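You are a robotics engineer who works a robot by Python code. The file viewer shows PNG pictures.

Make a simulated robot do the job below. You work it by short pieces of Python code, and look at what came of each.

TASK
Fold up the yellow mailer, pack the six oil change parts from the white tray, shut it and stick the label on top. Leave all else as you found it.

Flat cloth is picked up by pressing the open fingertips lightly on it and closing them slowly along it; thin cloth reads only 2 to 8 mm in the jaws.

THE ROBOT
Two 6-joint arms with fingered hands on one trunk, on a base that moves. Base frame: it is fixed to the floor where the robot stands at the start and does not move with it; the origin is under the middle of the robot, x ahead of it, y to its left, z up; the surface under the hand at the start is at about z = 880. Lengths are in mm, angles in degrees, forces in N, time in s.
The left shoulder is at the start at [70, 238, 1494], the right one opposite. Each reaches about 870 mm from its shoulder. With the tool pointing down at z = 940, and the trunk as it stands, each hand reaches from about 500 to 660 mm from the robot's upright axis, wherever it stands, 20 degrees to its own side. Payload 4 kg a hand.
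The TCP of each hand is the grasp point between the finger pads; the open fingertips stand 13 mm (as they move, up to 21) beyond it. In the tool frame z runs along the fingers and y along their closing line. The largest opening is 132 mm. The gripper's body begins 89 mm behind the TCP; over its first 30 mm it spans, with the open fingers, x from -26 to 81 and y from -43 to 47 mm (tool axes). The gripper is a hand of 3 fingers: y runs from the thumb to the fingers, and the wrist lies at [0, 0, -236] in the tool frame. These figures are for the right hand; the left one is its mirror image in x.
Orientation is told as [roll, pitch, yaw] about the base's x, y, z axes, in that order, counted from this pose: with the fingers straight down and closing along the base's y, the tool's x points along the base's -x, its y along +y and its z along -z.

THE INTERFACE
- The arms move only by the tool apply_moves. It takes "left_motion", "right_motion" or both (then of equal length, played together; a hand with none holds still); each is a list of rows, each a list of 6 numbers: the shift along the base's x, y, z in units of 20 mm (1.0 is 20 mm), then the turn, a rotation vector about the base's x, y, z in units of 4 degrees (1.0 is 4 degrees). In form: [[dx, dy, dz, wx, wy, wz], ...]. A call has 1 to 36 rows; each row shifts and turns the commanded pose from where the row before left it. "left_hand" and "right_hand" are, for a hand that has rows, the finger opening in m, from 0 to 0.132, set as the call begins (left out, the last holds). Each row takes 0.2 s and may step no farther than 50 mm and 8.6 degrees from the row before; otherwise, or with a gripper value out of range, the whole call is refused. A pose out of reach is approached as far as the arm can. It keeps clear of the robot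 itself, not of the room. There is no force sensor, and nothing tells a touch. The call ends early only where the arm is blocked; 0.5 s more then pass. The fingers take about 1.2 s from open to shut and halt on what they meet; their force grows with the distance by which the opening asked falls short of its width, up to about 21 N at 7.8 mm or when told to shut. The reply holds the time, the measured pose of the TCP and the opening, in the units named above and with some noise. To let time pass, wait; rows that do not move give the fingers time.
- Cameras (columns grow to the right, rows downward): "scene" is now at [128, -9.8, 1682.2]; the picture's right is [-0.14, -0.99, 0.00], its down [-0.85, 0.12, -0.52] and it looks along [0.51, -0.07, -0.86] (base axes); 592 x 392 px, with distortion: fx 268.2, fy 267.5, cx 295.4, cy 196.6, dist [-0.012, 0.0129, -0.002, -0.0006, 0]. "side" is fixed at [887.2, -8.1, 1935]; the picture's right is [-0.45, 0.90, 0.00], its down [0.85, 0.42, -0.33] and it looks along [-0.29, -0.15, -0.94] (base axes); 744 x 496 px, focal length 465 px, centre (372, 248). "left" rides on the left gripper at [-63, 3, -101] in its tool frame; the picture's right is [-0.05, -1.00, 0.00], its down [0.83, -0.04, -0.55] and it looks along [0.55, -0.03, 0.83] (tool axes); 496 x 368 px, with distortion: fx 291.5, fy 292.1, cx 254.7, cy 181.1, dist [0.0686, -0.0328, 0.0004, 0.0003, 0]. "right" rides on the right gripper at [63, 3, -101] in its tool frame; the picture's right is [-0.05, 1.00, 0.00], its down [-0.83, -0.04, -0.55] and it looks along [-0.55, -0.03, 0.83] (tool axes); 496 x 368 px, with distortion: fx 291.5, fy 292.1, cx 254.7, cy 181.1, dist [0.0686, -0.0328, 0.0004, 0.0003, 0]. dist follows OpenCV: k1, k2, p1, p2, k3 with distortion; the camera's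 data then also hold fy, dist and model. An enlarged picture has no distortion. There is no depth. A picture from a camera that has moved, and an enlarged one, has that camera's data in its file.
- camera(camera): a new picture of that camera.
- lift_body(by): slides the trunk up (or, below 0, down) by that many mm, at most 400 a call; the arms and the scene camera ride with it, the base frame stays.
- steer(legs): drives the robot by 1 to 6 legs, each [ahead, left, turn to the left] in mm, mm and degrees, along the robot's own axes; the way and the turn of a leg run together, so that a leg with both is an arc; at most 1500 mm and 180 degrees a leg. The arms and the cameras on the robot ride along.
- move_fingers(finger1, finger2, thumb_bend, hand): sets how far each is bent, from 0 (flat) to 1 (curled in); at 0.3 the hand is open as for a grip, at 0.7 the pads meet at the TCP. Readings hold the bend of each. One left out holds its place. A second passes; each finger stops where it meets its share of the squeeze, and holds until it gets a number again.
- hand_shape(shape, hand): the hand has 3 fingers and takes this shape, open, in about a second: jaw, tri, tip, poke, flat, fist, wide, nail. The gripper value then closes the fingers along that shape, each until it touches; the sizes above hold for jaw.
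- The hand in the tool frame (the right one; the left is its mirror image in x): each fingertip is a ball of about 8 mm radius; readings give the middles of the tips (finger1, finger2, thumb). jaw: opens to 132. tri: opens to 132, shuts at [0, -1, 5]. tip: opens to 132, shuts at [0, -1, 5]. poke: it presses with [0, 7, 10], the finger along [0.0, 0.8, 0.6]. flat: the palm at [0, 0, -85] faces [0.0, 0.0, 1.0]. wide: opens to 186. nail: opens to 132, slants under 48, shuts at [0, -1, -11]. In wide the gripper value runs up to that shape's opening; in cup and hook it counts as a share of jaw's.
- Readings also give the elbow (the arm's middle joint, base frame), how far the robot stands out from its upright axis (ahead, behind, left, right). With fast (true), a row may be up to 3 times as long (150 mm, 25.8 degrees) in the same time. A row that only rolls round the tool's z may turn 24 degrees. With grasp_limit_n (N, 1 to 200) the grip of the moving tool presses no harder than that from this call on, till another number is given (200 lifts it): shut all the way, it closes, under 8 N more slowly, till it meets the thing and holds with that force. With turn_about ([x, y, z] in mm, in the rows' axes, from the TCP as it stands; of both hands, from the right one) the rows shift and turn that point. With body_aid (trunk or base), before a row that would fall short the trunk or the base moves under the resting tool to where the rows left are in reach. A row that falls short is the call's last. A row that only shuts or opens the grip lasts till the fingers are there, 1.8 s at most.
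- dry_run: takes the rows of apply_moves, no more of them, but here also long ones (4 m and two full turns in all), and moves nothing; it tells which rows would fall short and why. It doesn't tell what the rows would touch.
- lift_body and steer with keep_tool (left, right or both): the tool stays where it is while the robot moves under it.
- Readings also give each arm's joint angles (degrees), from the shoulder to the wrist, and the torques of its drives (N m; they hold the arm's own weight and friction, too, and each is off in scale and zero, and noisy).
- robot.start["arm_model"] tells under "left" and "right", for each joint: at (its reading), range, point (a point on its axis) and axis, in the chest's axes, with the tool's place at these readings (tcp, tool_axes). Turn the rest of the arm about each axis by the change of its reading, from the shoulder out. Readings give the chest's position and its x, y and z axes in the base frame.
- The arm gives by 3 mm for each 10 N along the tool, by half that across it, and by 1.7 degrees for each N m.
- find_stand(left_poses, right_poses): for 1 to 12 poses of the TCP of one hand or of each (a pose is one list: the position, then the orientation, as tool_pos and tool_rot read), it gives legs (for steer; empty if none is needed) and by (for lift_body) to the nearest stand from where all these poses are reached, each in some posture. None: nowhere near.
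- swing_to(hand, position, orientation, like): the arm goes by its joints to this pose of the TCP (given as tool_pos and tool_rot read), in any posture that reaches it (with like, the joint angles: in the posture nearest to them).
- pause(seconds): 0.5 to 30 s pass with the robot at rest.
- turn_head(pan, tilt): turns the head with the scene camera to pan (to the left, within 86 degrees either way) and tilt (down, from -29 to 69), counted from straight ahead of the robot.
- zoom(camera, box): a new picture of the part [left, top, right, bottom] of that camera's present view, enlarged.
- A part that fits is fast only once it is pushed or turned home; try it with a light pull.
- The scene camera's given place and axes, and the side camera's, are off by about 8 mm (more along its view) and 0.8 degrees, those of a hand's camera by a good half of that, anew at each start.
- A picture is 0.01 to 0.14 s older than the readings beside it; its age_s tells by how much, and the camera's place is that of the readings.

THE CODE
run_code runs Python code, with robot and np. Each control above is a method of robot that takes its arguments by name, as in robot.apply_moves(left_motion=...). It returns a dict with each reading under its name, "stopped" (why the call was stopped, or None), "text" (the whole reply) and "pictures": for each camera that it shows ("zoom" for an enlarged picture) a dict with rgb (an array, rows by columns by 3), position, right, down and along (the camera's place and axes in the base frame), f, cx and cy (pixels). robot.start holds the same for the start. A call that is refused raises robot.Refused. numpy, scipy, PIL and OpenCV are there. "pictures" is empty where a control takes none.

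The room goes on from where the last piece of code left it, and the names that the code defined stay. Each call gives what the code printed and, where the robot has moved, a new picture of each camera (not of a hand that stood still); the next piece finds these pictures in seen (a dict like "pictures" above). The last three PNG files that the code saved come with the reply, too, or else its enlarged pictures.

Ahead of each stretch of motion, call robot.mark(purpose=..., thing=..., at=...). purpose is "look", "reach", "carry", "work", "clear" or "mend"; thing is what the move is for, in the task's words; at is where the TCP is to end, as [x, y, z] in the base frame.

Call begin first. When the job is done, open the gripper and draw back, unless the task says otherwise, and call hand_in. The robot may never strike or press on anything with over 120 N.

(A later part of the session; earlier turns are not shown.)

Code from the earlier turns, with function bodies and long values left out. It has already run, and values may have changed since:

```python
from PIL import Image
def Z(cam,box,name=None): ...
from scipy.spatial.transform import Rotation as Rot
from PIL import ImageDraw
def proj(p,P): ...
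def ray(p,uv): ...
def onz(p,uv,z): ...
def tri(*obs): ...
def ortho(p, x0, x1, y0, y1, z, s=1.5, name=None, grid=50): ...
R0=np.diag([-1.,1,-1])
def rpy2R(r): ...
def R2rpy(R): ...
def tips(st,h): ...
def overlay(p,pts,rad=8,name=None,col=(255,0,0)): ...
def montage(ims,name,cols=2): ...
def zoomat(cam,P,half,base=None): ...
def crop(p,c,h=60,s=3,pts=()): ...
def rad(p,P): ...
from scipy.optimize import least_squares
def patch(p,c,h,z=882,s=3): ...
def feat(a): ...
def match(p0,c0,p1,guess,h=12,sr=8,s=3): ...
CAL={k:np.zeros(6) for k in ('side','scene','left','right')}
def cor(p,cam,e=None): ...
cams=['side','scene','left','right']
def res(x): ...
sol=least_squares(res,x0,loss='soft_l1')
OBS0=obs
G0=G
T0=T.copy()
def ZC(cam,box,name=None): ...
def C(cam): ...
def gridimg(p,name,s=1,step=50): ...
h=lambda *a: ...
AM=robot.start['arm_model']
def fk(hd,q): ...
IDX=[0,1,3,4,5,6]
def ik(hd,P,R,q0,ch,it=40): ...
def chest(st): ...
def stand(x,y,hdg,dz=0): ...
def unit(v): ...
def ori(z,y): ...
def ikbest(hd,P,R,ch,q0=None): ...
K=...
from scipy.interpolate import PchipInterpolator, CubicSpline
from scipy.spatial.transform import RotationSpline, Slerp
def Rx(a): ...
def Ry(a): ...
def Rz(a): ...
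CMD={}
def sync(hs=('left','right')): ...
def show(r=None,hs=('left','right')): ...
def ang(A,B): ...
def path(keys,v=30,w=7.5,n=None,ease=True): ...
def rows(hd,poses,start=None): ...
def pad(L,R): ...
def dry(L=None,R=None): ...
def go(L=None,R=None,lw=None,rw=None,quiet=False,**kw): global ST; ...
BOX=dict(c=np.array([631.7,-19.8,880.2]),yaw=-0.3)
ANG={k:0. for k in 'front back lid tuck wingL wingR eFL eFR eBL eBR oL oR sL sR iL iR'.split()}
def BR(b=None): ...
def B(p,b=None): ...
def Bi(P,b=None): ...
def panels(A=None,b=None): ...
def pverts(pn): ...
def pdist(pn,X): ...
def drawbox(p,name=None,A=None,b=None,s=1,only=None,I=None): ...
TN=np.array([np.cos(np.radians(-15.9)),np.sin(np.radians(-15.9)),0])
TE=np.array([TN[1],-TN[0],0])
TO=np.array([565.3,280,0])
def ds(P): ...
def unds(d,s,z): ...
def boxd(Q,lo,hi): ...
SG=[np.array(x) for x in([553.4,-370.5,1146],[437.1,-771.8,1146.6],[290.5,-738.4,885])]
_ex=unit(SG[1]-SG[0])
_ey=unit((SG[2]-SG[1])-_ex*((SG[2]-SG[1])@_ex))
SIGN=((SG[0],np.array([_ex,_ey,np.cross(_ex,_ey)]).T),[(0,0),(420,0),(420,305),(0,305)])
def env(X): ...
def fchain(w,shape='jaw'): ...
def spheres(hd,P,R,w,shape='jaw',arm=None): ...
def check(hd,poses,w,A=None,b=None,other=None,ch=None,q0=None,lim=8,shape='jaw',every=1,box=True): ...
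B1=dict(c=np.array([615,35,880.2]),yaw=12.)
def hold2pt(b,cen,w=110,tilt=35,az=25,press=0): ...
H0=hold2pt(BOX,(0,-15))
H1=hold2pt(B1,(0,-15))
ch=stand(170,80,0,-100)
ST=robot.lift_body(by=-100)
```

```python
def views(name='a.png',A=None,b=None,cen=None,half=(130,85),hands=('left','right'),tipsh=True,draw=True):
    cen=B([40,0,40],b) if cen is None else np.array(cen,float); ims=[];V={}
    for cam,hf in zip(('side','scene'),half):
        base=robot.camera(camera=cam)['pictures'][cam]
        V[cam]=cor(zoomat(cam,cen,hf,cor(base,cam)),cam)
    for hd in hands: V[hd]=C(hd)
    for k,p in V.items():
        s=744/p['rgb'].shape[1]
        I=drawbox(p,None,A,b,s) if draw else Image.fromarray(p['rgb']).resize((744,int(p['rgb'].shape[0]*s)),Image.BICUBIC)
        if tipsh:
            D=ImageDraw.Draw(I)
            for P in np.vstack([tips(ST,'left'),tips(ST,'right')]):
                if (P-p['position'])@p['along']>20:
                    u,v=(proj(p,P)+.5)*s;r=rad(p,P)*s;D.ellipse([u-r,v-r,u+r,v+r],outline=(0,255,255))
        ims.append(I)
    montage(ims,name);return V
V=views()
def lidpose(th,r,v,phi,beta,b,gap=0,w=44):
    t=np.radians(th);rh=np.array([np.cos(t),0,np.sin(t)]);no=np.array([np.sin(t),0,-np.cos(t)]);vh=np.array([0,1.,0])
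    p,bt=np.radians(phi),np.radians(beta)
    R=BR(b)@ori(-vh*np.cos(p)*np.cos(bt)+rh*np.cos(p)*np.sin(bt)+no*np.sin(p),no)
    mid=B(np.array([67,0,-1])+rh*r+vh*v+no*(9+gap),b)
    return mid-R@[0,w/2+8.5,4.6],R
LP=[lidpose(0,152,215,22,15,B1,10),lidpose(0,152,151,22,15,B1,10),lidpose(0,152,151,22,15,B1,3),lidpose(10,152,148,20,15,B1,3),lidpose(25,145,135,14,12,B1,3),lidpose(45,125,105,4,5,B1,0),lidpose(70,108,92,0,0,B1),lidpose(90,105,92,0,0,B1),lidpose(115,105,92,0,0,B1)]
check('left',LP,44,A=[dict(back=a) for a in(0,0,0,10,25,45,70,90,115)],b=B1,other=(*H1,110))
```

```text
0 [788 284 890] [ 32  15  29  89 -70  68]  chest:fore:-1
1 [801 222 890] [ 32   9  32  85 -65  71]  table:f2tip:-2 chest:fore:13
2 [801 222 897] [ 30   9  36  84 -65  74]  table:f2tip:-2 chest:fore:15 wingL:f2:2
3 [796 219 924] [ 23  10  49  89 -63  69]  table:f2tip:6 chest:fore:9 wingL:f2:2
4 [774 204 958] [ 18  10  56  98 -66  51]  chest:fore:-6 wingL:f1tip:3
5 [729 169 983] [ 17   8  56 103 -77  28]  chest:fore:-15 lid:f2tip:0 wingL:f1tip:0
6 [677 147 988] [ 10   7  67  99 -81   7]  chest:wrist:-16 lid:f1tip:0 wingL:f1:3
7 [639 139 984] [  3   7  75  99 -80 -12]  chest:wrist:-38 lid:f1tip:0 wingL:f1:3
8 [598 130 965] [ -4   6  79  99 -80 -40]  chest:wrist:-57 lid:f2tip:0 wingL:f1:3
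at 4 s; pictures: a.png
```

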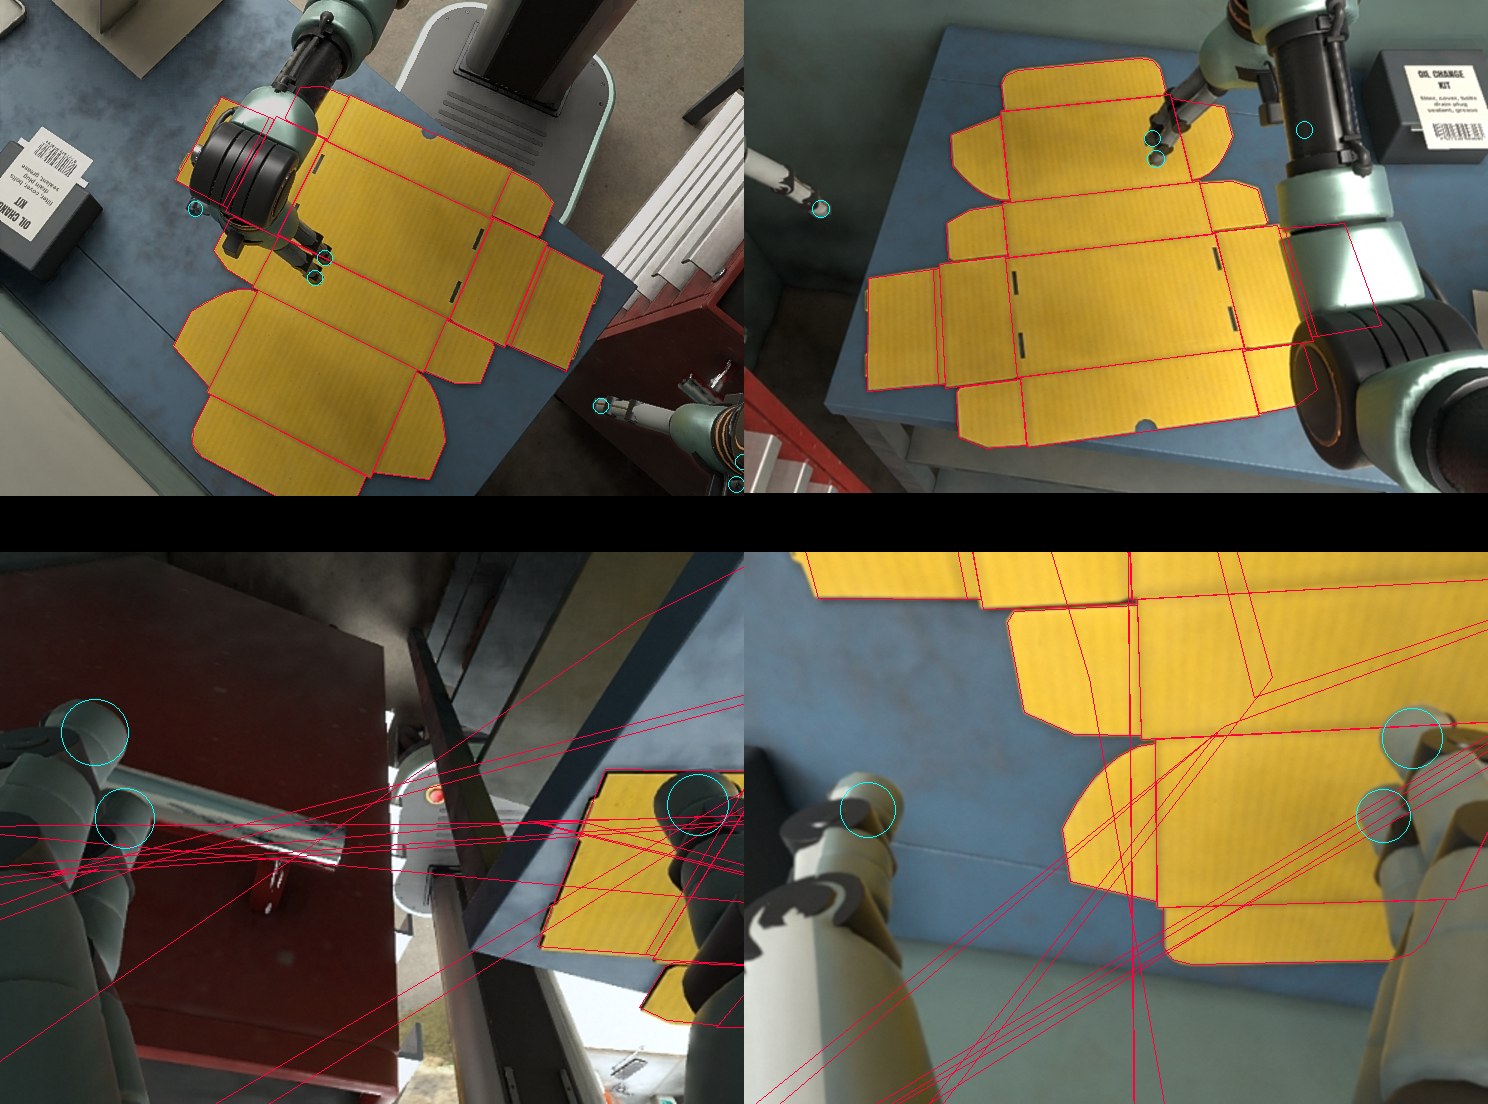

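```python
def drawbox(p,name=None,A=None,b=None,s=1,only=None,I=None):
    I=I or Image.fromarray(p['rgb'])
    if s!=1:I=I.resize((int(I.width*s),int(I.height*s)),Image.BICUBIC)
    D=ImageDraw.Draw(I)
    for n,pn in panels(A,b).items():
        if only and n not in only: continue
        V=pverts(pn)
        for a_,b_ in zip(V,np.roll(V,-1,0)):
            X=a_+np.linspace(0,1,12)[:,None]*(b_-a_);d=X-p['position'];z=d@p['along']
            ok=z>0.55*np.linalg.norm(d,axis=1)
            if ok.sum()>1: D.line([tuple(x) for x in (proj(p,X[ok])+.5)*s],fill=(255,0,60))
    if name:I.save(name)
    return I
def touch(hd,P,R,w,dirn,A,b,names,parts,gap=0):
    """slide along dirn (away from the panel) until the given parts just touch"""
    pn=panels(A,b)
    def f(t):
        N,X,r=spheres(hd,P+dirn*t,R,w);m=[i for i,n in enumerate(N) if n.startswith(parts)]
        return min((pdist(pn[k],X[m])-r[m]).min() for k in names)
    t=40
    for _ in range(60):
        e=f(t)-gap
        if abs(e)<.1:break
        t-=e*.8
    return P+dirn*t
def lidpose(th,r,v,a,b,el=30,gap=0,w=44,fit=True):
    t=np.radians(th);rh=np.array([np.cos(t),0,np.sin(t)]);no=np.array([np.sin(t),0,-np.cos(t)]);vh=np.array([0,1.,0])
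    s_=np.sin(np.radians(el));R=BR(b)@ori([a,-np.sqrt(1-a*a-s_*s_),-s_],no)
    P=B(np.array([67,0,-1])+rh*r+vh*v+no*9,b)-R@[0,w/2+8.5,4.6]
    if fit:P=touch('left',P,R,w,BR(b)@no,dict(back=th),b,('wingL','lid'),('f1','f2'),gap)
    return P,R
LP=[lidpose(0,155,200,.12,B1,30,fit=False),lidpose(0,155,155,.12,B1,30,8),lidpose(0,155,155,.12,B1),lidpose(10,152,150,.08,B1),lidpose(25,148,142,0,B1),lidpose(45,135,120,-.2,B1),lidpose(65,112,94,-.23,B1,27),lidpose(90,105,92,0,B1,25),lidpose(115,105,92,.15,B1,25)]
check('left',LP,44,A=[dict(back=a) for a in(0,0,0,10,25,45,65,90,115)],b=B1,other=(*H1,110))
Lpre=(LP[0][0]+[0,0,12],LP[0][1]);Rpre=(H0[0]+[0,0,12],H0[1])
Lp=path([CMD['left'],Lpre]);Rp=path([CMD['right'],((CMD['right'][0]+Rpre[0])/2+[0,0,15],Slerp([0,1],Rot.from_matrix([CMD['right'][1],Rpre[1]]))(.5).as_matrix()),Rpre],n=len(Lp))
check('left',Lp,132,every=2);check('right',Rp,120,every=2);dry(Lp,Rp)
```

```text
0 [794 266 899] [ 36  13  31  75 -73  75]  
1 [804 222 889] [ 39   9  25  73 -69  73]  table:f2tip:4
2 [804 222 897] [ 37   9  31  72 -70  76]  table:f2tip:4 wingL:f2:0
3 [795 215 922] [ 33   9  43  70 -74  71]  table:f2tip:8 wingL:f1:0
4 [776 205 955] [ 30   9  54  69 -82  60]  wingL:f1:0
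5 [735 181 988] [ 30   8  60  67 -95  43]  lid:f1tip:7 wingL:f1:0
6 [689 151 992] [ 21   5  73  68 -96  30]  lid:f2tip:0 wingL:f2tip:1
7 [640 139 986] [  1   5  96  69 -82  12]  lid:f2tip:0 wingL:f2tip:2
8 [597 131 968] [-12   2 107  64 -72 -13]  lid:f2tip:0 wingL:f2tip:2
0 [732 333 968] [  29    4   81    7 -109   91]  
2 [747 317 955] [  29    9   76   25 -101   97]  
4 [761 302 941] [ 28  12  69  40 -92  97]  
6 [776 286 928] [ 29  14  59  55 -82  93]  
8 [791 270 914] [ 32  14  43  71 -75  83]  
9 [794 266 911] [ 34  14  37  75 -74  79]  
0 [ 726 -130 1002] [  28   -4   88   -3 -114  -91]  
2 [ 702 -105  987] [  18   -7  100   -3 -108  -96]  
4 [680 -82 968] [   7  -10  108   -2  -98 -103]  
6 [659 -60 944] [  -2  -13  112    0  -87 -110]  
8 [639 -39 915] [ -11  -14  113    5  -73 -119]  
9 [634 -34 907] [ -13  -14  112    6  -70 -121]  
right hand would fall short: row 6, 7, 8, 9, 10 (row 6: the arm would meet the robot's body; short by 14.0 mm and 3.0 degrees; the last pose is in reach with the trunk moved by 100.0 mm; with body_aid the robot looks for a place from which the rows are in reach)
left fingertips at the last pose, as now bent (base frame): [[794.0, 300.0, 845.0], [772.0, 292.0, 845.0], [808.0, 227.0, 975.0]]
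right fingertips at the last pose, as now bent (base frame): [[595.0, 30.0, 901.0], [613.0, 37.0, 915.0], [666.0, -102.0, 901.0]]
at 4 s; pictures: scene, side
```

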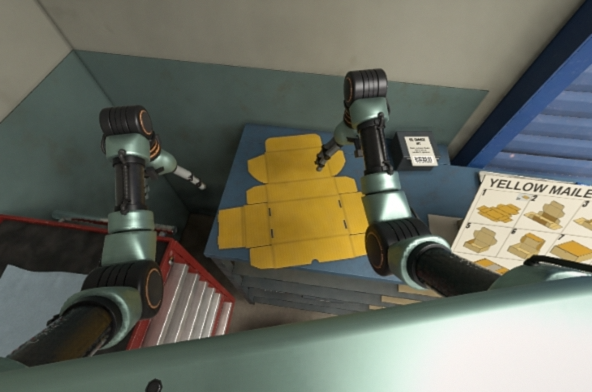

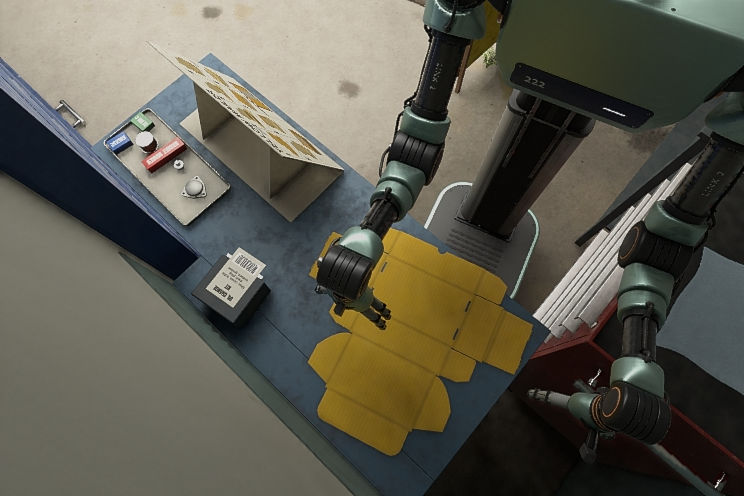

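```python
import time
def reach(hd,poses,start=None):
    t=robot.dry_run(**{hd+'_motion':rows(hd,poses)})['text'];return t
t0=time.time()
print(reach('right',[(np.array([650,-150,900.]),R0)]))
for hd,ys in(('right',(-260,-200,-160,-120,-80,-40,0)),):
  for x in(380,460,520,580,640,700):
    o=[]
    for y in ys:
        R=Ry(-25)@R0;P=np.array([x,y,1090.])+R[:,2]*236
        q,e,_=ik(hd,P,R,ST[hd+'_joint angles'],chest(ST));t=reach(hd,[(P,R)])
        o.append(f"{y}:({q[0]:.0f},{q[1]:.0f},{q[3]:.0f})"+('BODY' if 'body;' in t else 'SHORT' if 'would fall short' in t else 'ok'))
    print(x,' '.join(o))
print(time.time()-t0)
```

```text
every row is in reach
right fingertips at the last pose, as now bent (base frame): [[636.0, -77.0, 896.0], [660.0, -77.0, 896.0], [648.0, -226.0, 897.0]]
380 -260:(-43,38,125)ok -200:(-40,16,127)ok -160:(-39,1,128)ok -120:(-39,-14,127)BODY -80:(-41,-23,126)BODY -40:(-42,-23,125)BODY 0:(-43,-23,124)BODY
460 -260:(-26,30,116)ok -200:(-24,13,119)ok -160:(-23,1,119)ok -120:(-24,-11,119)BODY -80:(-25,-22,118)BODY -40:(-25,-23,116)BODY 0:(-26,-23,115)BODY
520 -260:(-13,24,108)ok -200:(-13,10,110)ok -160:(-12,1,111)ok -120:(-13,-9,110)ok -80:(-13,-18,109)BODY -40:(-13,-23,107)BODY 0:(-14,-23,105)BODY
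580 -260:(-2,20,97)ok -200:(-2,9,100)ok -160:(-2,1,100)ok -120:(-2,-7,100)ok -80:(-2,-15,99)BODY -40:(-2,-22,96)BODY 0:(-2,-23,94)BODY
640 -260:(9,16,85)ok -200:(9,7,87)ok -160:(9,1,88)ok -120:(9,-6,87)ok -80:(9,-12,86)BODY -40:(10,-18,84)BODY 0:(10,-23,81)BODY
700 -260:(21,13,69)ok -200:(21,6,72)ok -160:(21,1,72)ok -120:(21,-5,72)ok -80:(21,-10,70)ok -40:(22,-14,68)BODY 0:(23,-19,64)BODY
14.330921649932861
at 4 s; pictures: scene, side
```

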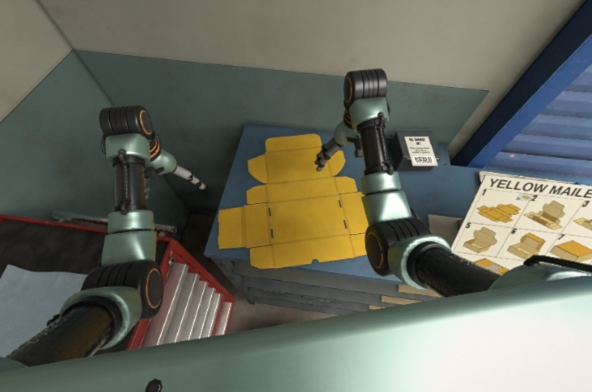

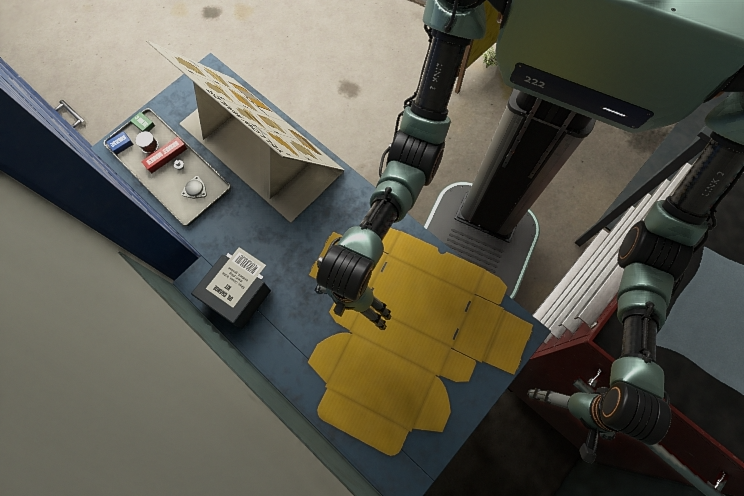

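```python
for hd in('left','right'): AM[hd]['range'][1][0]=-10.0
H0=hold2pt(BOX,(0,-30),90,40,50);H1=hold2pt(B1,(0,-30),90,40,50)
check('right',[H0,H1],90,b=[BOX,B1])
check('right',[H1]*3,90,A=[dict(back=a) for a in(105,115,125)],b=B1)
check('left',LP[-2:],44,A=[dict(back=a) for a in(90,115)],b=B1,other=(*H1,90))
Rpre=(H0[0]+[0,0,12],H0[1])
Rp=path([CMD['right'],((CMD['right'][0]+Rpre[0])/2+[0,0,15],Slerp([0,1],Rot.from_matrix([CMD['right'][1],Rpre[1]]))(.5).as_matrix()),Rpre],n=11)
check('right',Rp,110,every=2);dry(Lp+LP[:0],Rp+path([Rpre,H0,H1]));print(reach('left',Lp+LP))
```

```text
0 [633 -49 896] [  -8    3  104   36  -73 -140]  table:thtip:2 base:thtip:-0
1 [623   7 896] [  -5   -5  101   32  -81 -152]  table:thtip:2 base:thtip:-0
0 [623   7 896] [  -5   -5  101   32  -81 -152]  table:thtip:2 base:thtip:-0
1 [623   7 896] [  -5   -5  101   32  -81 -152]  table:thtip:2 base:thtip:-0 back:th:6
2 [623   7 896] [  -5   -5  101   32  -81 -152]  table:thtip:2 base:thtip:-0 back:th:-4 lid:neck:-15 tuck:neck:-9 wingR:neck:-17
0 [640 139 986] [  1   5  96  69 -82  12]  lid:f2tip:0 wingL:f2tip:2
1 [597 131 968] [-12   2 107  64 -72 -13]  lid:f2tip:0 wingL:f2tip:2
0 [ 727 -132 1003] [  29   -3   87   -2 -114  -91]  
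2 [ 707 -115  991] [  20   -3   98    3 -109  -99]  
4 [688 -97 976] [  12   -2  105   10 -102 -107]  
6 [668 -80 956] [   3    0  109   19  -93 -116]  
8 [648 -62 930] [  -4    2  109   28  -82 -128]  
10 [633 -49 908] [  -8    4  106   36  -75 -139]  
every row is in reach
left fingertips at the last pose, as now bent (base frame): [[794.0, 300.0, 845.0], [772.0, 292.0, 845.0], [808.0, 227.0, 975.0]]
right fingertips at the last pose, as now bent (base frame): [[552.0, 36.0, 890.0], [562.0, 52.0, 905.0], [688.0, -26.0, 888.0]]
every row is in reach
left fingertips at the last pose, as now bent (base frame): [[662.0, 131.0, 1006.0], [668.0, 143.0, 987.0], [530.0, 115.0, 937.0]]
at 4 s; pictures: scene, side
```

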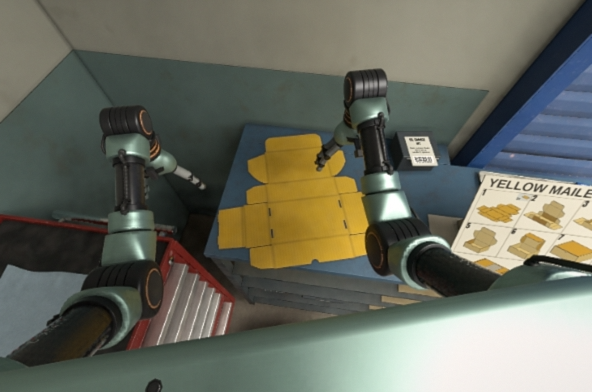

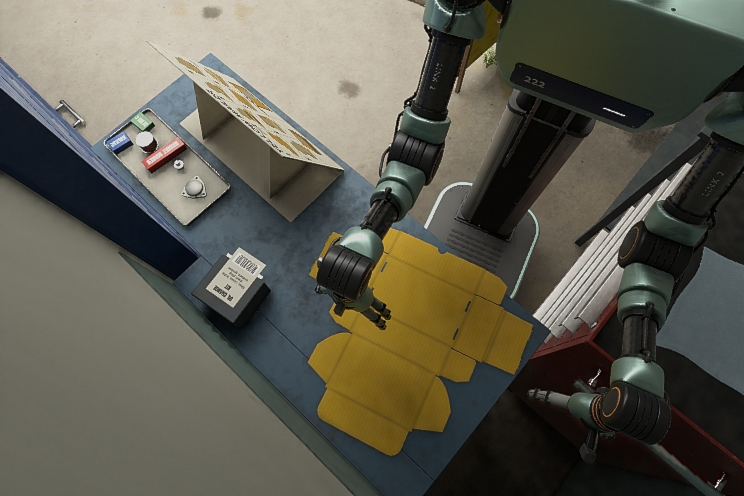

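```python
H0=hold2pt(BOX,(-3,-30),90,42,45);H1=hold2pt(B1,(-3,-30),90,42,45)
check('right',[H1]*2,90,A=[dict(back=a) for a in(115,122)],b=B1)
Rpre=(H0[0]+[0,0,10],H0[1])
Rp=path([CMD['right'],((CMD['right'][0]+Rpre[0])/2+[0,0,15],Slerp([0,1],Rot.from_matrix([CMD['right'][1],Rpre[1]]))(.5).as_matrix()),Rpre],n=11)
t=reach('right',Rp+path([Rpre,H0,H1]));print(t[:200])
if t.startswith('every'):
    robot.mark(purpose='reach',thing='yellow mailer',at=H0[0].tolist())
    go(Lp,Rp,lw=44,rw=90)
    print(tips(ST,'right'))
    V=views(cen=(700,90,900))
```

```text
0 [620   6 896] [  -8   -5  103   33  -76 -149]  table:thtip:2 base:thtip:-0
1 [620   6 896] [  -8   -5  103   33  -76 -149]  table:thtip:2 base:thtip:-0 back:th:8 lid:lamp:4 wingR:palm:5
every row is in reach
right fingertips at the last pose, as now bent (base frame): [[552.0, 41.0, 890.0], [563.0, 55.0, 906.0], [682.0, -34.0, 888.0]]
t 7.5 stopped None base [170.4, 75.6, 0.1] chest z 1393.6
left [794.2 264.1 910. ] err [-0.2 -2.1 -0.9] [-0.   0.4 -0.2] w 43.8 q [ 33.2  13.6  38.8  74.5 -74.5  79.5] 
    tq [12.97, 4.2, 6.02, 0.64, -0.11, 0.03] tips [[-11.9, 30.1, 5.4], [11.8, 30.4, 5.0], [0.0, -31.0, 4.0]]
right [628.7 -50.  905.8] err [-1.2 -0.8  0.2] [-0.3  0.1 -0.2] w 89.3 q [ -11.7    2.9  108.5   34.9  -69.4 -135.8] 
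    tq [6.29, -0.13, 7.2, 0.4, 0.36, -0.02] tips [[11.3, 52.8, 5.4], [-12.4, 52.6, 5.0], [-0.8, -54.3, 4.1]]
[[587.7 -15.3 898.4]
 [601.2  -4.  914.3]
 [668.9 -86.2 899.1]]
at 8 s; pictures: scene, right, left, side, a.png
```

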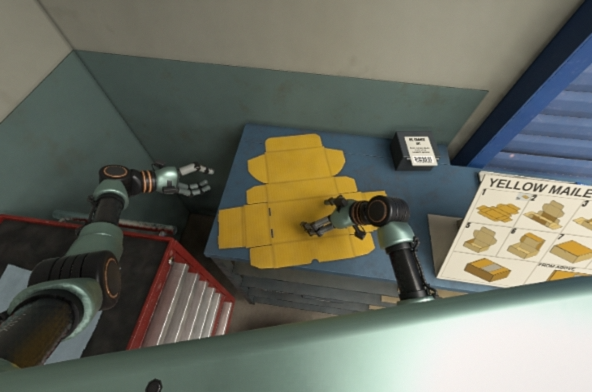

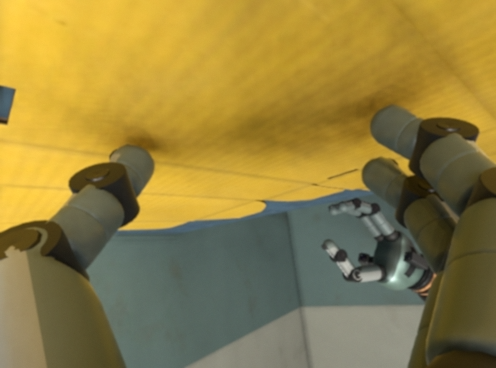

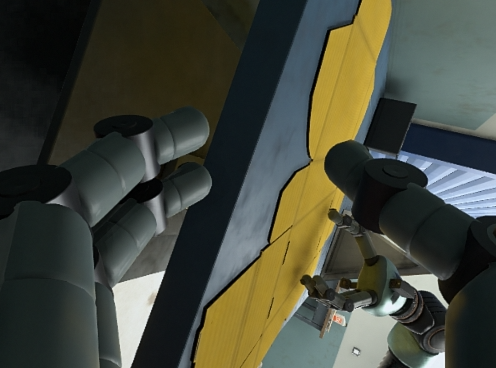

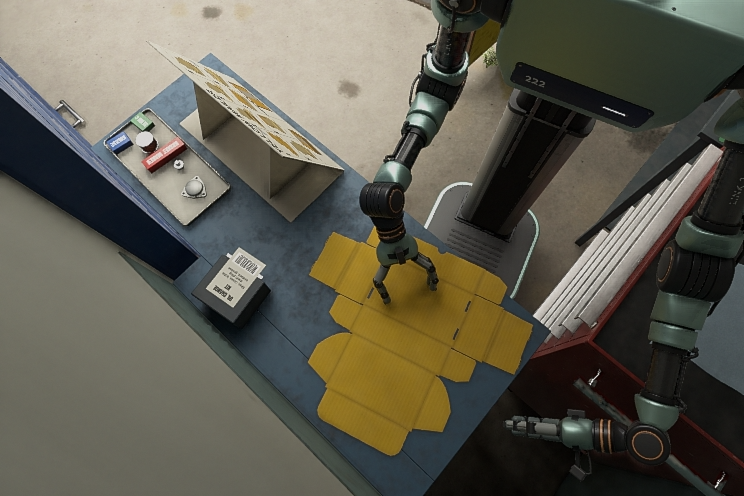

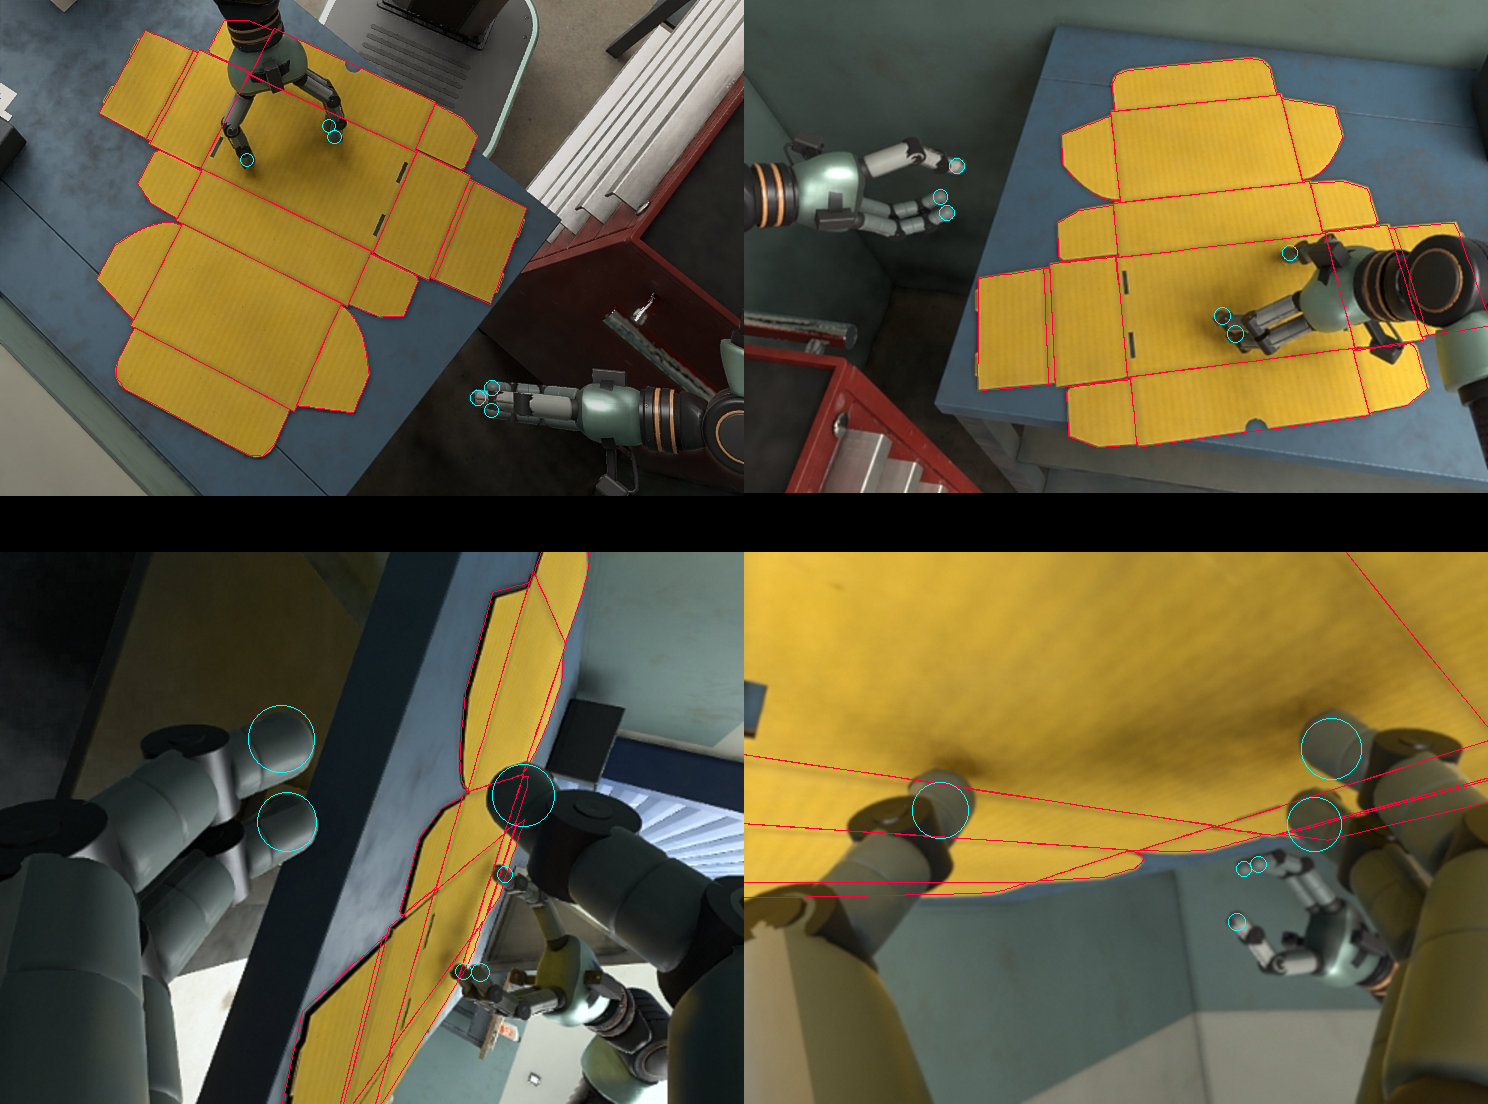

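```python
Pl=np.array(ST['left_tool_pos']);Rl=rpy2R(ST['left_tool_rot'])
a=cor(zoomat('scene',Pl-Rl[:,2]*45,24,C('scene')),'scene');b=cor(zoomat('side',Pl-Rl[:,2]*45,30,C('side')),'side')
gridimg(a,'a.png',1.6);gridimg(b,'b.png',1.3)
c=ZC('left',[260,60,380,200]);gridimg(c,'c.png',1.5)
```

```text
at 8 s; pictures: a.png, b.png, c.png
```

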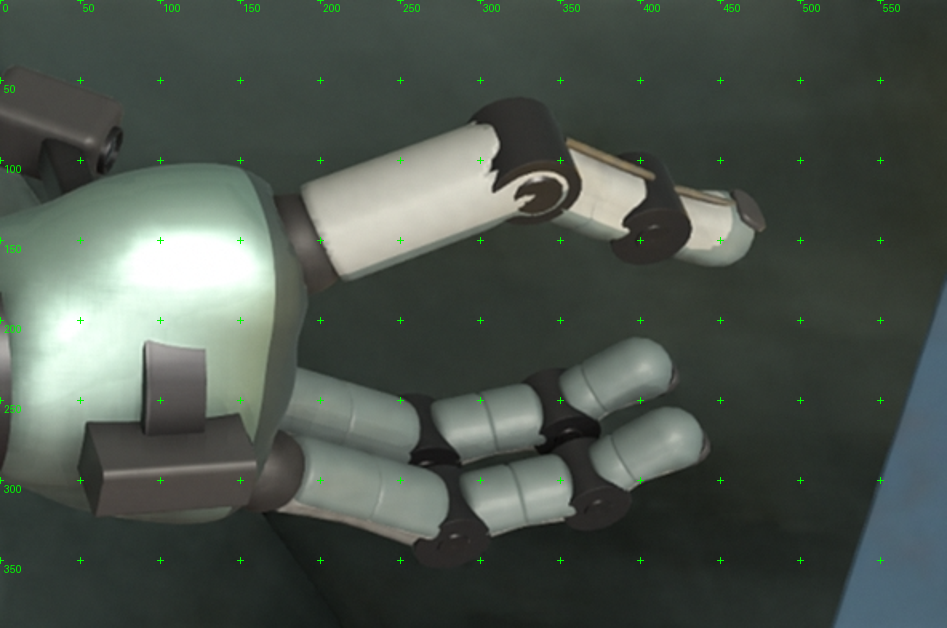

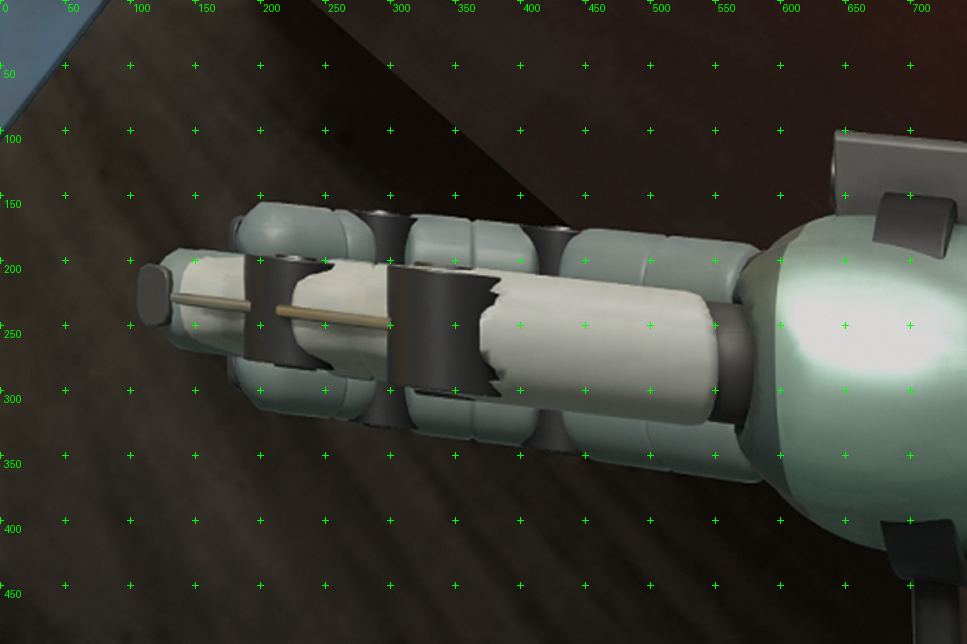

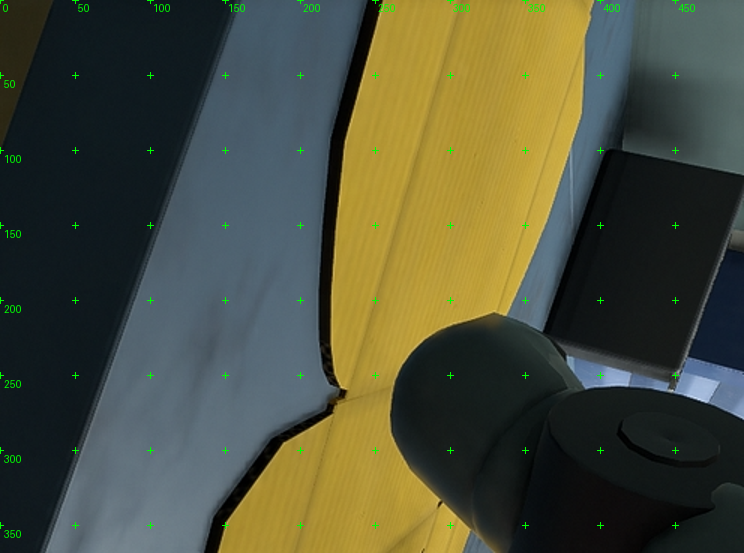

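```python
def onplane(p,uv,P,n):
    o,d=ray(p,uv);return o+d*((P-o)@n)/(d@n)
for n,uv,x in[('tb',(185,152),0),('tpip',(336,122),12),('tdip',(408,142),10.5),('ttip',(449,142),0),('fb',(175,295),12),('fpip',(284,339),23),('fdip',(375,317),22),('ftip',(419,277),12)]:
    print(n,Rl.T@(onplane(a,uv,Pl+Rl[:,0]*x,Rl[:,0])-Pl))
robot.mark(purpose='reach',thing='yellow mailer',at=H0[0].tolist())
Hp=hold2pt(BOX,(-3,-30),90,42,45,press=3)
go(R=path([CMD['right'],Hp],v=5,ease=False));print(tips(ST,'right'))
```

```text
tb [ -0.  -28.8 -90.2]
tpip [ 12.  -54.1 -47.1]
tdip [ 10.5 -41.4 -17.6]
ttip [ -0.  -29.8   4.6]
fb [ 12.   33.2 -86.1]
fpip [ 23.   50.3 -46.7]
fdip [ 22.   42.9 -13.3]
ftip [12.  32.9  5. ]
t 8.4 stopped None base [170.4, 75.6, 0.1] chest z 1393.8
right [628.5 -50.7 900.2] err [-1.4 -1.5  7.6] [-0.1 -0.8 -0.3] w 89.0 q [ -11.9    3.1  107.4   35.5  -67.7 -136.8] 
    tq [1.25, 1.52, 1.12, -0.55, -0.68, 0.04] tips [[11.3, 52.8, 5.4], [-12.4, 52.6, 5.0], [0.7, -53.1, 3.5]]
[[587.7 -15.8 892.2]
 [601.   -4.6 908.3]
 [666.7 -87.1 893.6]]
at 8 s; pictures: scene, right, side
```

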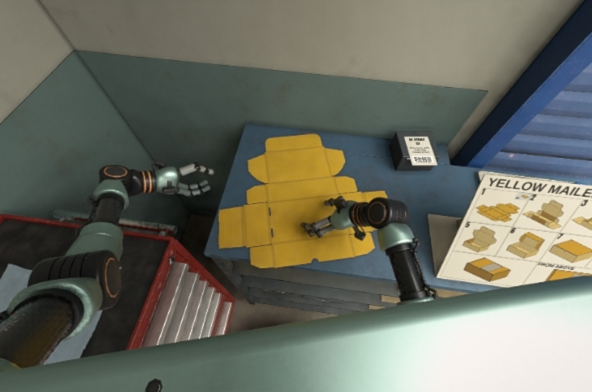

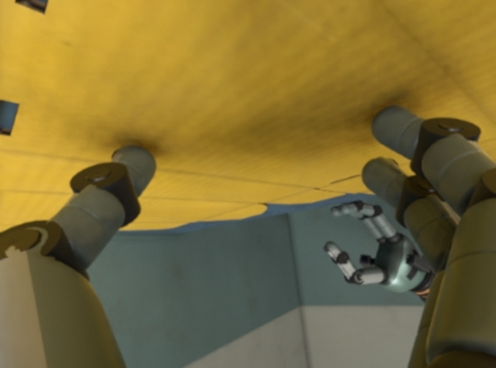

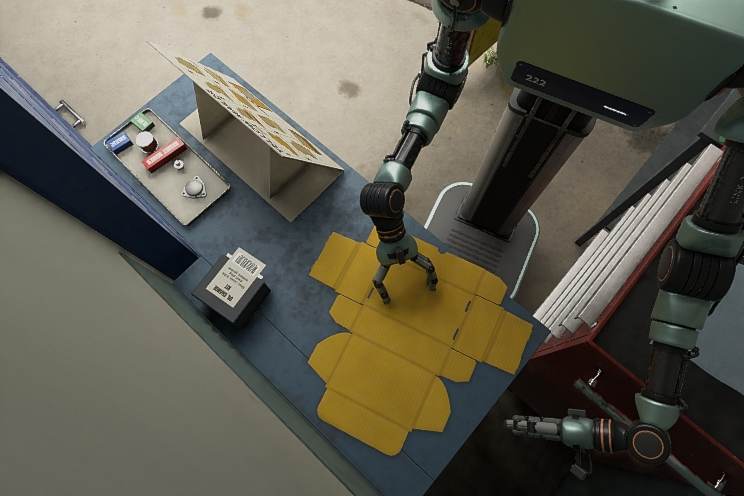

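```python
def res2(x):
    r=res(x); r[24]=(x[24]-882.8)/0.3; return r
obs=OBS0;G=G0;T=T0
sol=least_squares(res2,sol.x,loss='soft_l1')
for c_,e in zip(cams,sol.x[:24].reshape(4,6)): CAL[c_]=e.copy()
print(sol.x[:24].reshape(4,6),sol.x[24],sol.x[25:33].reshape(4,2).mean(0))
ZT=882.8;BOX['c']=np.array([*sol.x[25:33].reshape(4,2).mean(0),ZT]);B1['c'][2]=ZT
def fchain(w,shape='jaw'):
    y=w/2+8.5
    f=lambda v:np.interp(y,[8.5,30.5,74.5],v)
    return np.array([(30,-88),(f([47,52,58.4]),f([-44,-46.5,-45.7])),(f([25,41.5,70.7]),f([-13,-15,-13])),(y,4.6)])
def pdist(pn,X):
    (o,R),poly=pn;L=(X-o)@R;V=np.array(poly,float);W=np.roll(V,-1,0);E=W-V
    D=L[:,None,:2]-V;t=np.clip((D*E).sum(-1)/(E*E).sum(-1),0,1);d=np.linalg.norm(D-t[...,None]*E,axis=-1).min(1)
    cr=E[:,0]*D[...,1]-E[:,1]*D[...,0];ins=(cr>=0).all(1)|(cr<=0).all(1)
    return np.hypot(np.where(ins,0,d),L[:,2])-1.5
_env=env
def env(X):
    D=_env(X);D['table']=boxd(ds(X),(0,0,840),(500,1168,879.8));return D
def blend(b0,b1,t): return dict(c=b0['c']+(b1['c']-b0['c'])*t,yaw=b0['yaw']+(b1['yaw']-b0['yaw'])*t)
keys=[CMD['right']]+[hold2pt(blend(BOX,B1,t),(-3,-30),90,42,45,press=3) for t in(.1,.5,1)]
robot.mark(purpose='work',thing='yellow mailer',at=keys[-1][0].tolist())
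go(R=path(keys,v=9));print(tips(ST,'right'))
V=views(b=B1,cen=(680,70,900))
```

```text
[[ -3.4   2.4  -5.2  -0.1  -0.    0.4]
 [  0.5  -3.5 -14.4  -0.8   0.9   0.3]
 [ -5.9   0.8  10.   -0.6  -0.    0.2]
 [ -2.1   3.6  -3.2  -0.3   0.1   0.2]] 882.6678627407239 [631.6 -19.9]
t 10.4 stopped None base [170.4, 75.6, 0.1] chest z 1394.9
right [620.3   3.5 900. ] err [ 0.7 -2.4  4.8] [-0.3 -0.6 -0.3] w 91.0 q [  -8.3   -4.4  104.3   33.   -76.5 -148.8] 
    tq [1.52, -2.8, 2.78, 0.01, -0.56, -0.03] tips [[12.1, 55.2, 4.8], [-12.4, 52.6, 5.0], [0.9, -54.6, 4.2]]
[[570.4  29.3 892.1]
 [583.6  42.7 908.1]
 [666.8 -24.5 892.6]]
at 10 s; pictures: scene, right, side, a.png
```

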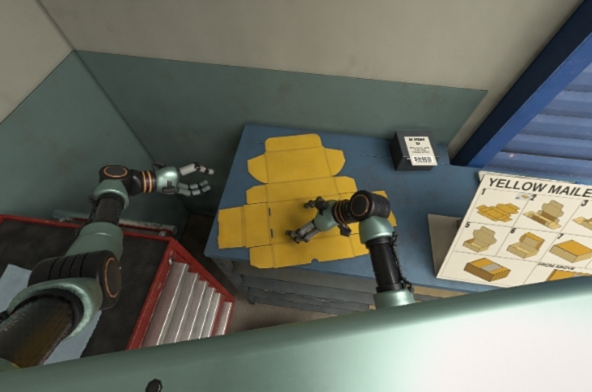

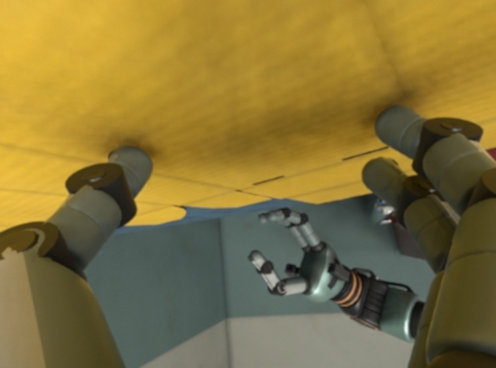

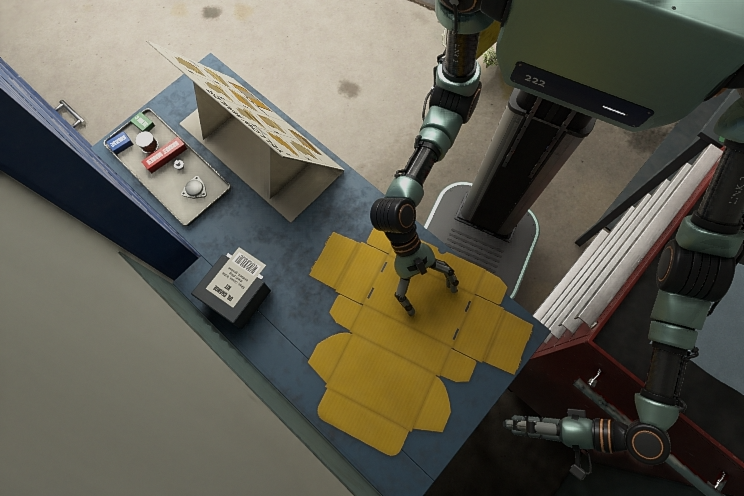

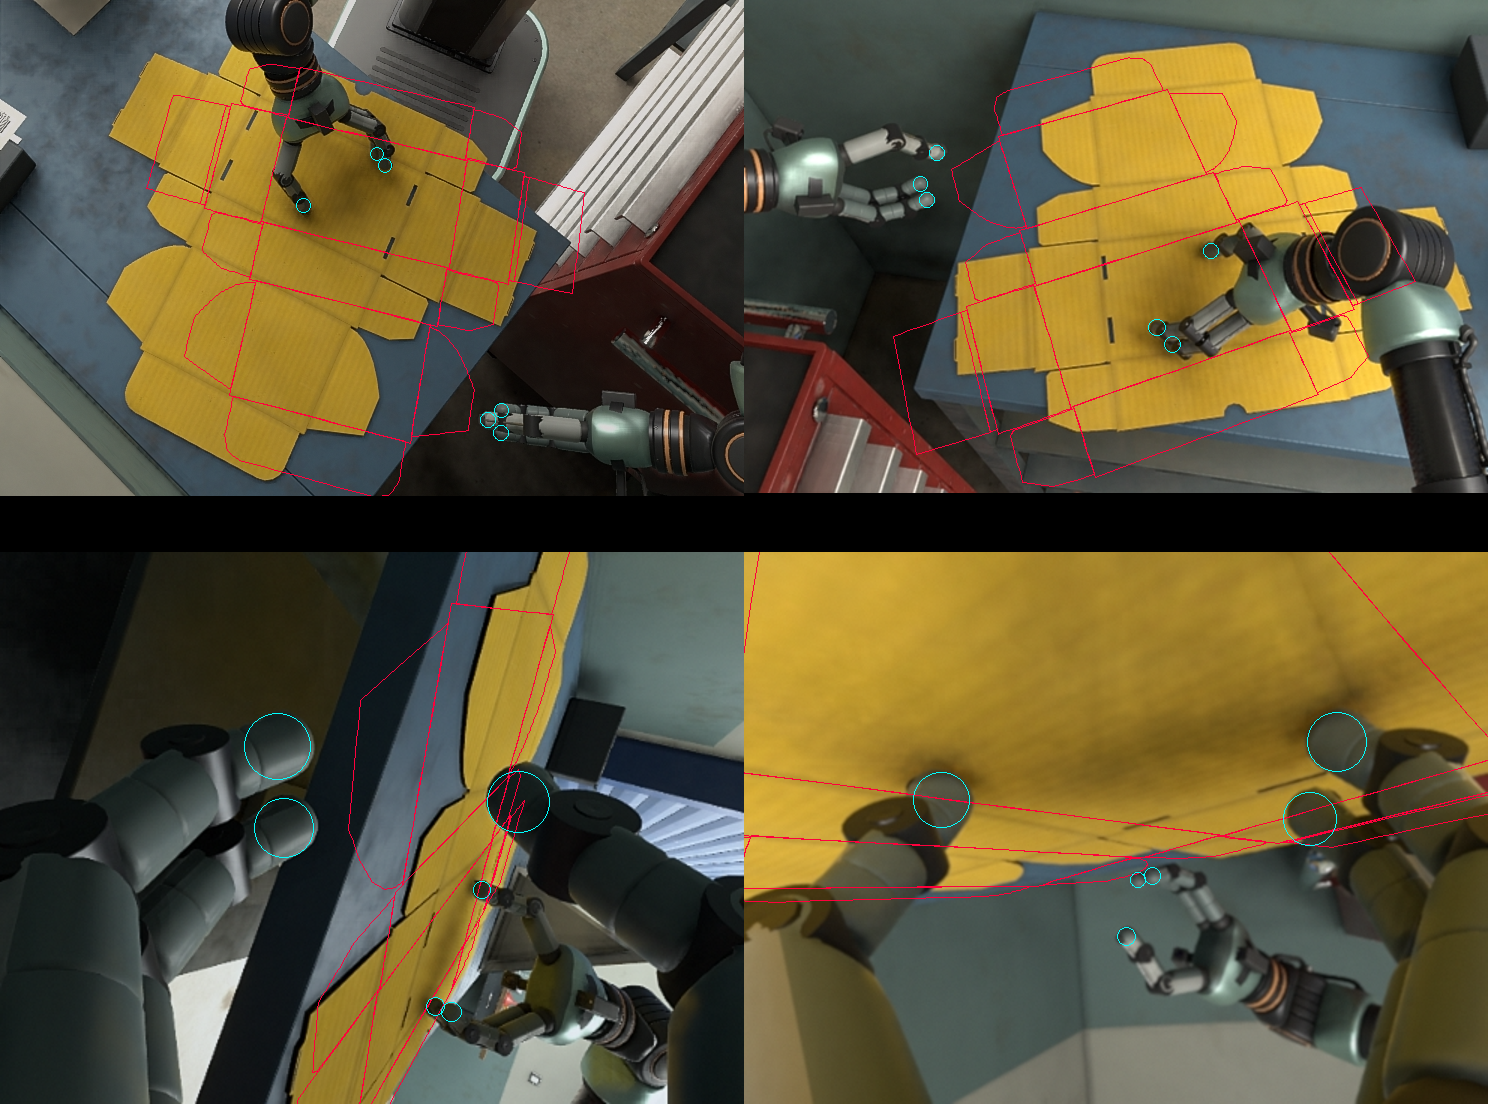

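```python
from scipy.optimize import minimize_scalar, brentq
_b0=dict(c=np.zeros(3),yaw=0.)
gx,gy=np.meshgrid(np.arange(-140,335,10.),np.arange(-260,261,10.));GP=np.c_[gx.ravel(),gy.ravel(),-np.ones(gx.size)]
GP=GP[np.min([pdist(pn,GP) for pn in panels(None,_b0).values()],0)<-1.4][:,:2]
def simpush(b,uv,pts):
    b=dict(c=b['c'].copy(),yaw=b['yaw']);out=[]
    for p in pts:
        cp=B([*uv,0],b)[:2];v=p-cp;r=(GP-uv)@BR(b)[:2,:2].T;J=np.c_[-r[:,1],r[:,0]]
        w=minimize_scalar(lambda w:np.linalg.norm(v+w*J,axis=1).sum(),bounds=(-.1,.1),method='bounded',options=dict(xatol=1e-6)).x
        b['yaw']+=np.degrees(w);b['c'][:2]=p-BR(b)[:2,:2]@uv;out.append(dict(c=b['c'].copy(),yaw=b['yaw']))
    return out
uvN=np.array([139.5,-128.]);p0=B([*uvN,0])[:2];p1=B([*uvN,0],B1)[:2];print(p0,p1)
for bow in(-15,-5,0,5,15):
    t=np.linspace(0,1,21)[1:,None];o=simpush(BOX,uvN,p0+(p1-p0)*t+np.array([bow,0])*4*t*(1-t));print(bow,o[-1], 'max d of tuck',max(ds(pverts(panels(None,x)['tuck']))[:,0].max() for x in o))
q=ZC('side',[320,305,380,350]);ortho(q,735,815,-200,-110,ZT,8,'a.png',10);None
```

```text
[ 770.4 -148.6] [778.1 -61.2]
-15 {'c': array([617.6,  39.2, 882.8]), 'yaw': np.float64(10.50240863320805)} max d of tuck 479.9552399167683
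-5 {'c': array([615.6,  36. , 882.8]), 'yaw': np.float64(11.636852742931126)} max d of tuck 481.0961565040963
0 {'c': array([615. ,  34.9, 882.8]), 'yaw': np.float64(12.025889657029682)} max d of tuck 481.697538725787
5 {'c': array([614.6,  34.3, 882.8]), 'yaw': np.float64(12.236610295665422)} max d of tuck 482.3387529162146
15 {'c': array([614.7,  34.5, 882.8]), 'yaw': np.float64(12.183028972442498)} max d of tuck 483.71360241191246
at 10 s; pictures: a.png
```

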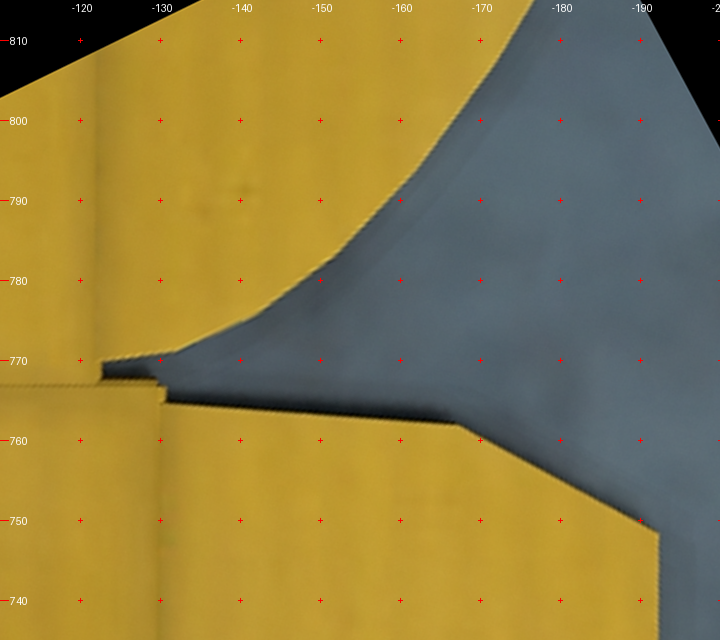

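```python
uvW=np.array([200.,-169.]);p0=B([*uvW,0])[:2]
for d in[(0,90),(10,95),(20,100),(-10,90),(15,110),(30,110),(0,105)]:
    t=np.linspace(0,1,21)[1:,None];o=simpush(BOX,uvW,p0+np.array(d)*t);b_=o[-1];pn=panels(None,b_)
    f=lambda b0,b1:unit((B([68,0,0],b1)-B([68,0,0],b0))@BR(b0))
    print(d,b_['c'][:2],round(b_['yaw'],1),'force dir',f(BOX,o[0])[:2],f(o[-2],o[-1])[:2],'wing s',ds(pverts(pn['wingL']))[5:7,1],'iL',ds(pverts(pn['iL']))[1:3,:2].ravel(),'base d',ds(pverts(pn['base']))[3,0].round(),'tuck d',max(ds(pverts(panels(None,x)['tuck']))[:,0].max() for x in o).round())
```

```text
(0, 90) [599.9  23.8] 12.0 force dir [-0.5  0.9] [-0.4  0.9] wing s [  2.  -18.6] iL [ 37.4 -19.4 -71.3  38.1] base d -9.0 tuck d 481.0
(10, 95) [605.8  20.8] 14.0 force dir [-0.4  0.9] [-0.2  1. ] wing s [  0.1 -21.8] iL [ 35.2 -15.8 -71.5  45.4] base d -5.0 tuck d 481.0
(20, 100) [612.5  18.9] 15.6 force dir [-0.4  0.9] [-0.1  1. ] wing s [ -2.3 -25.4] iL [ 34.7 -13.4 -70.2  50.9] base d 0.0 tuck d 481.0
(-10, 90) [593.1  29.6] 10.5 force dir [-0.5  0.9] [-0.4  0.9] wing s [  0.7 -18.9] iL [ 35.8 -24.7 -74.4  30. ] base d -15.0 tuck d 481.0
(15, 110) [605.6  24.5] 16.7 force dir [-0.4  0.9] [-0.1  1. ] wing s [ -7.3 -31. ] iL [ 21.9 -15.4 -81.7  50.8] base d -9.0 tuck d 481.0
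(30, 110) [618.4  19.4] 17.9 force dir [-0.3  1. ] [0.1 1. ] wing s [ -7.5 -31.9] iL [ 30.4 -12.1 -71.8  56.3] base d 4.0 tuck d 482.0
(0, 105) [595.2  29.6] 14.2 force dir [-0.5  0.9] [-0.3  0.9] wing s [ -5.9 -28. ] iL [ 21.3 -21.  -85.1  40.8] base d -18.0 tuck d 481.0
at 10 s; pictures: none, as the robot has not moved
```

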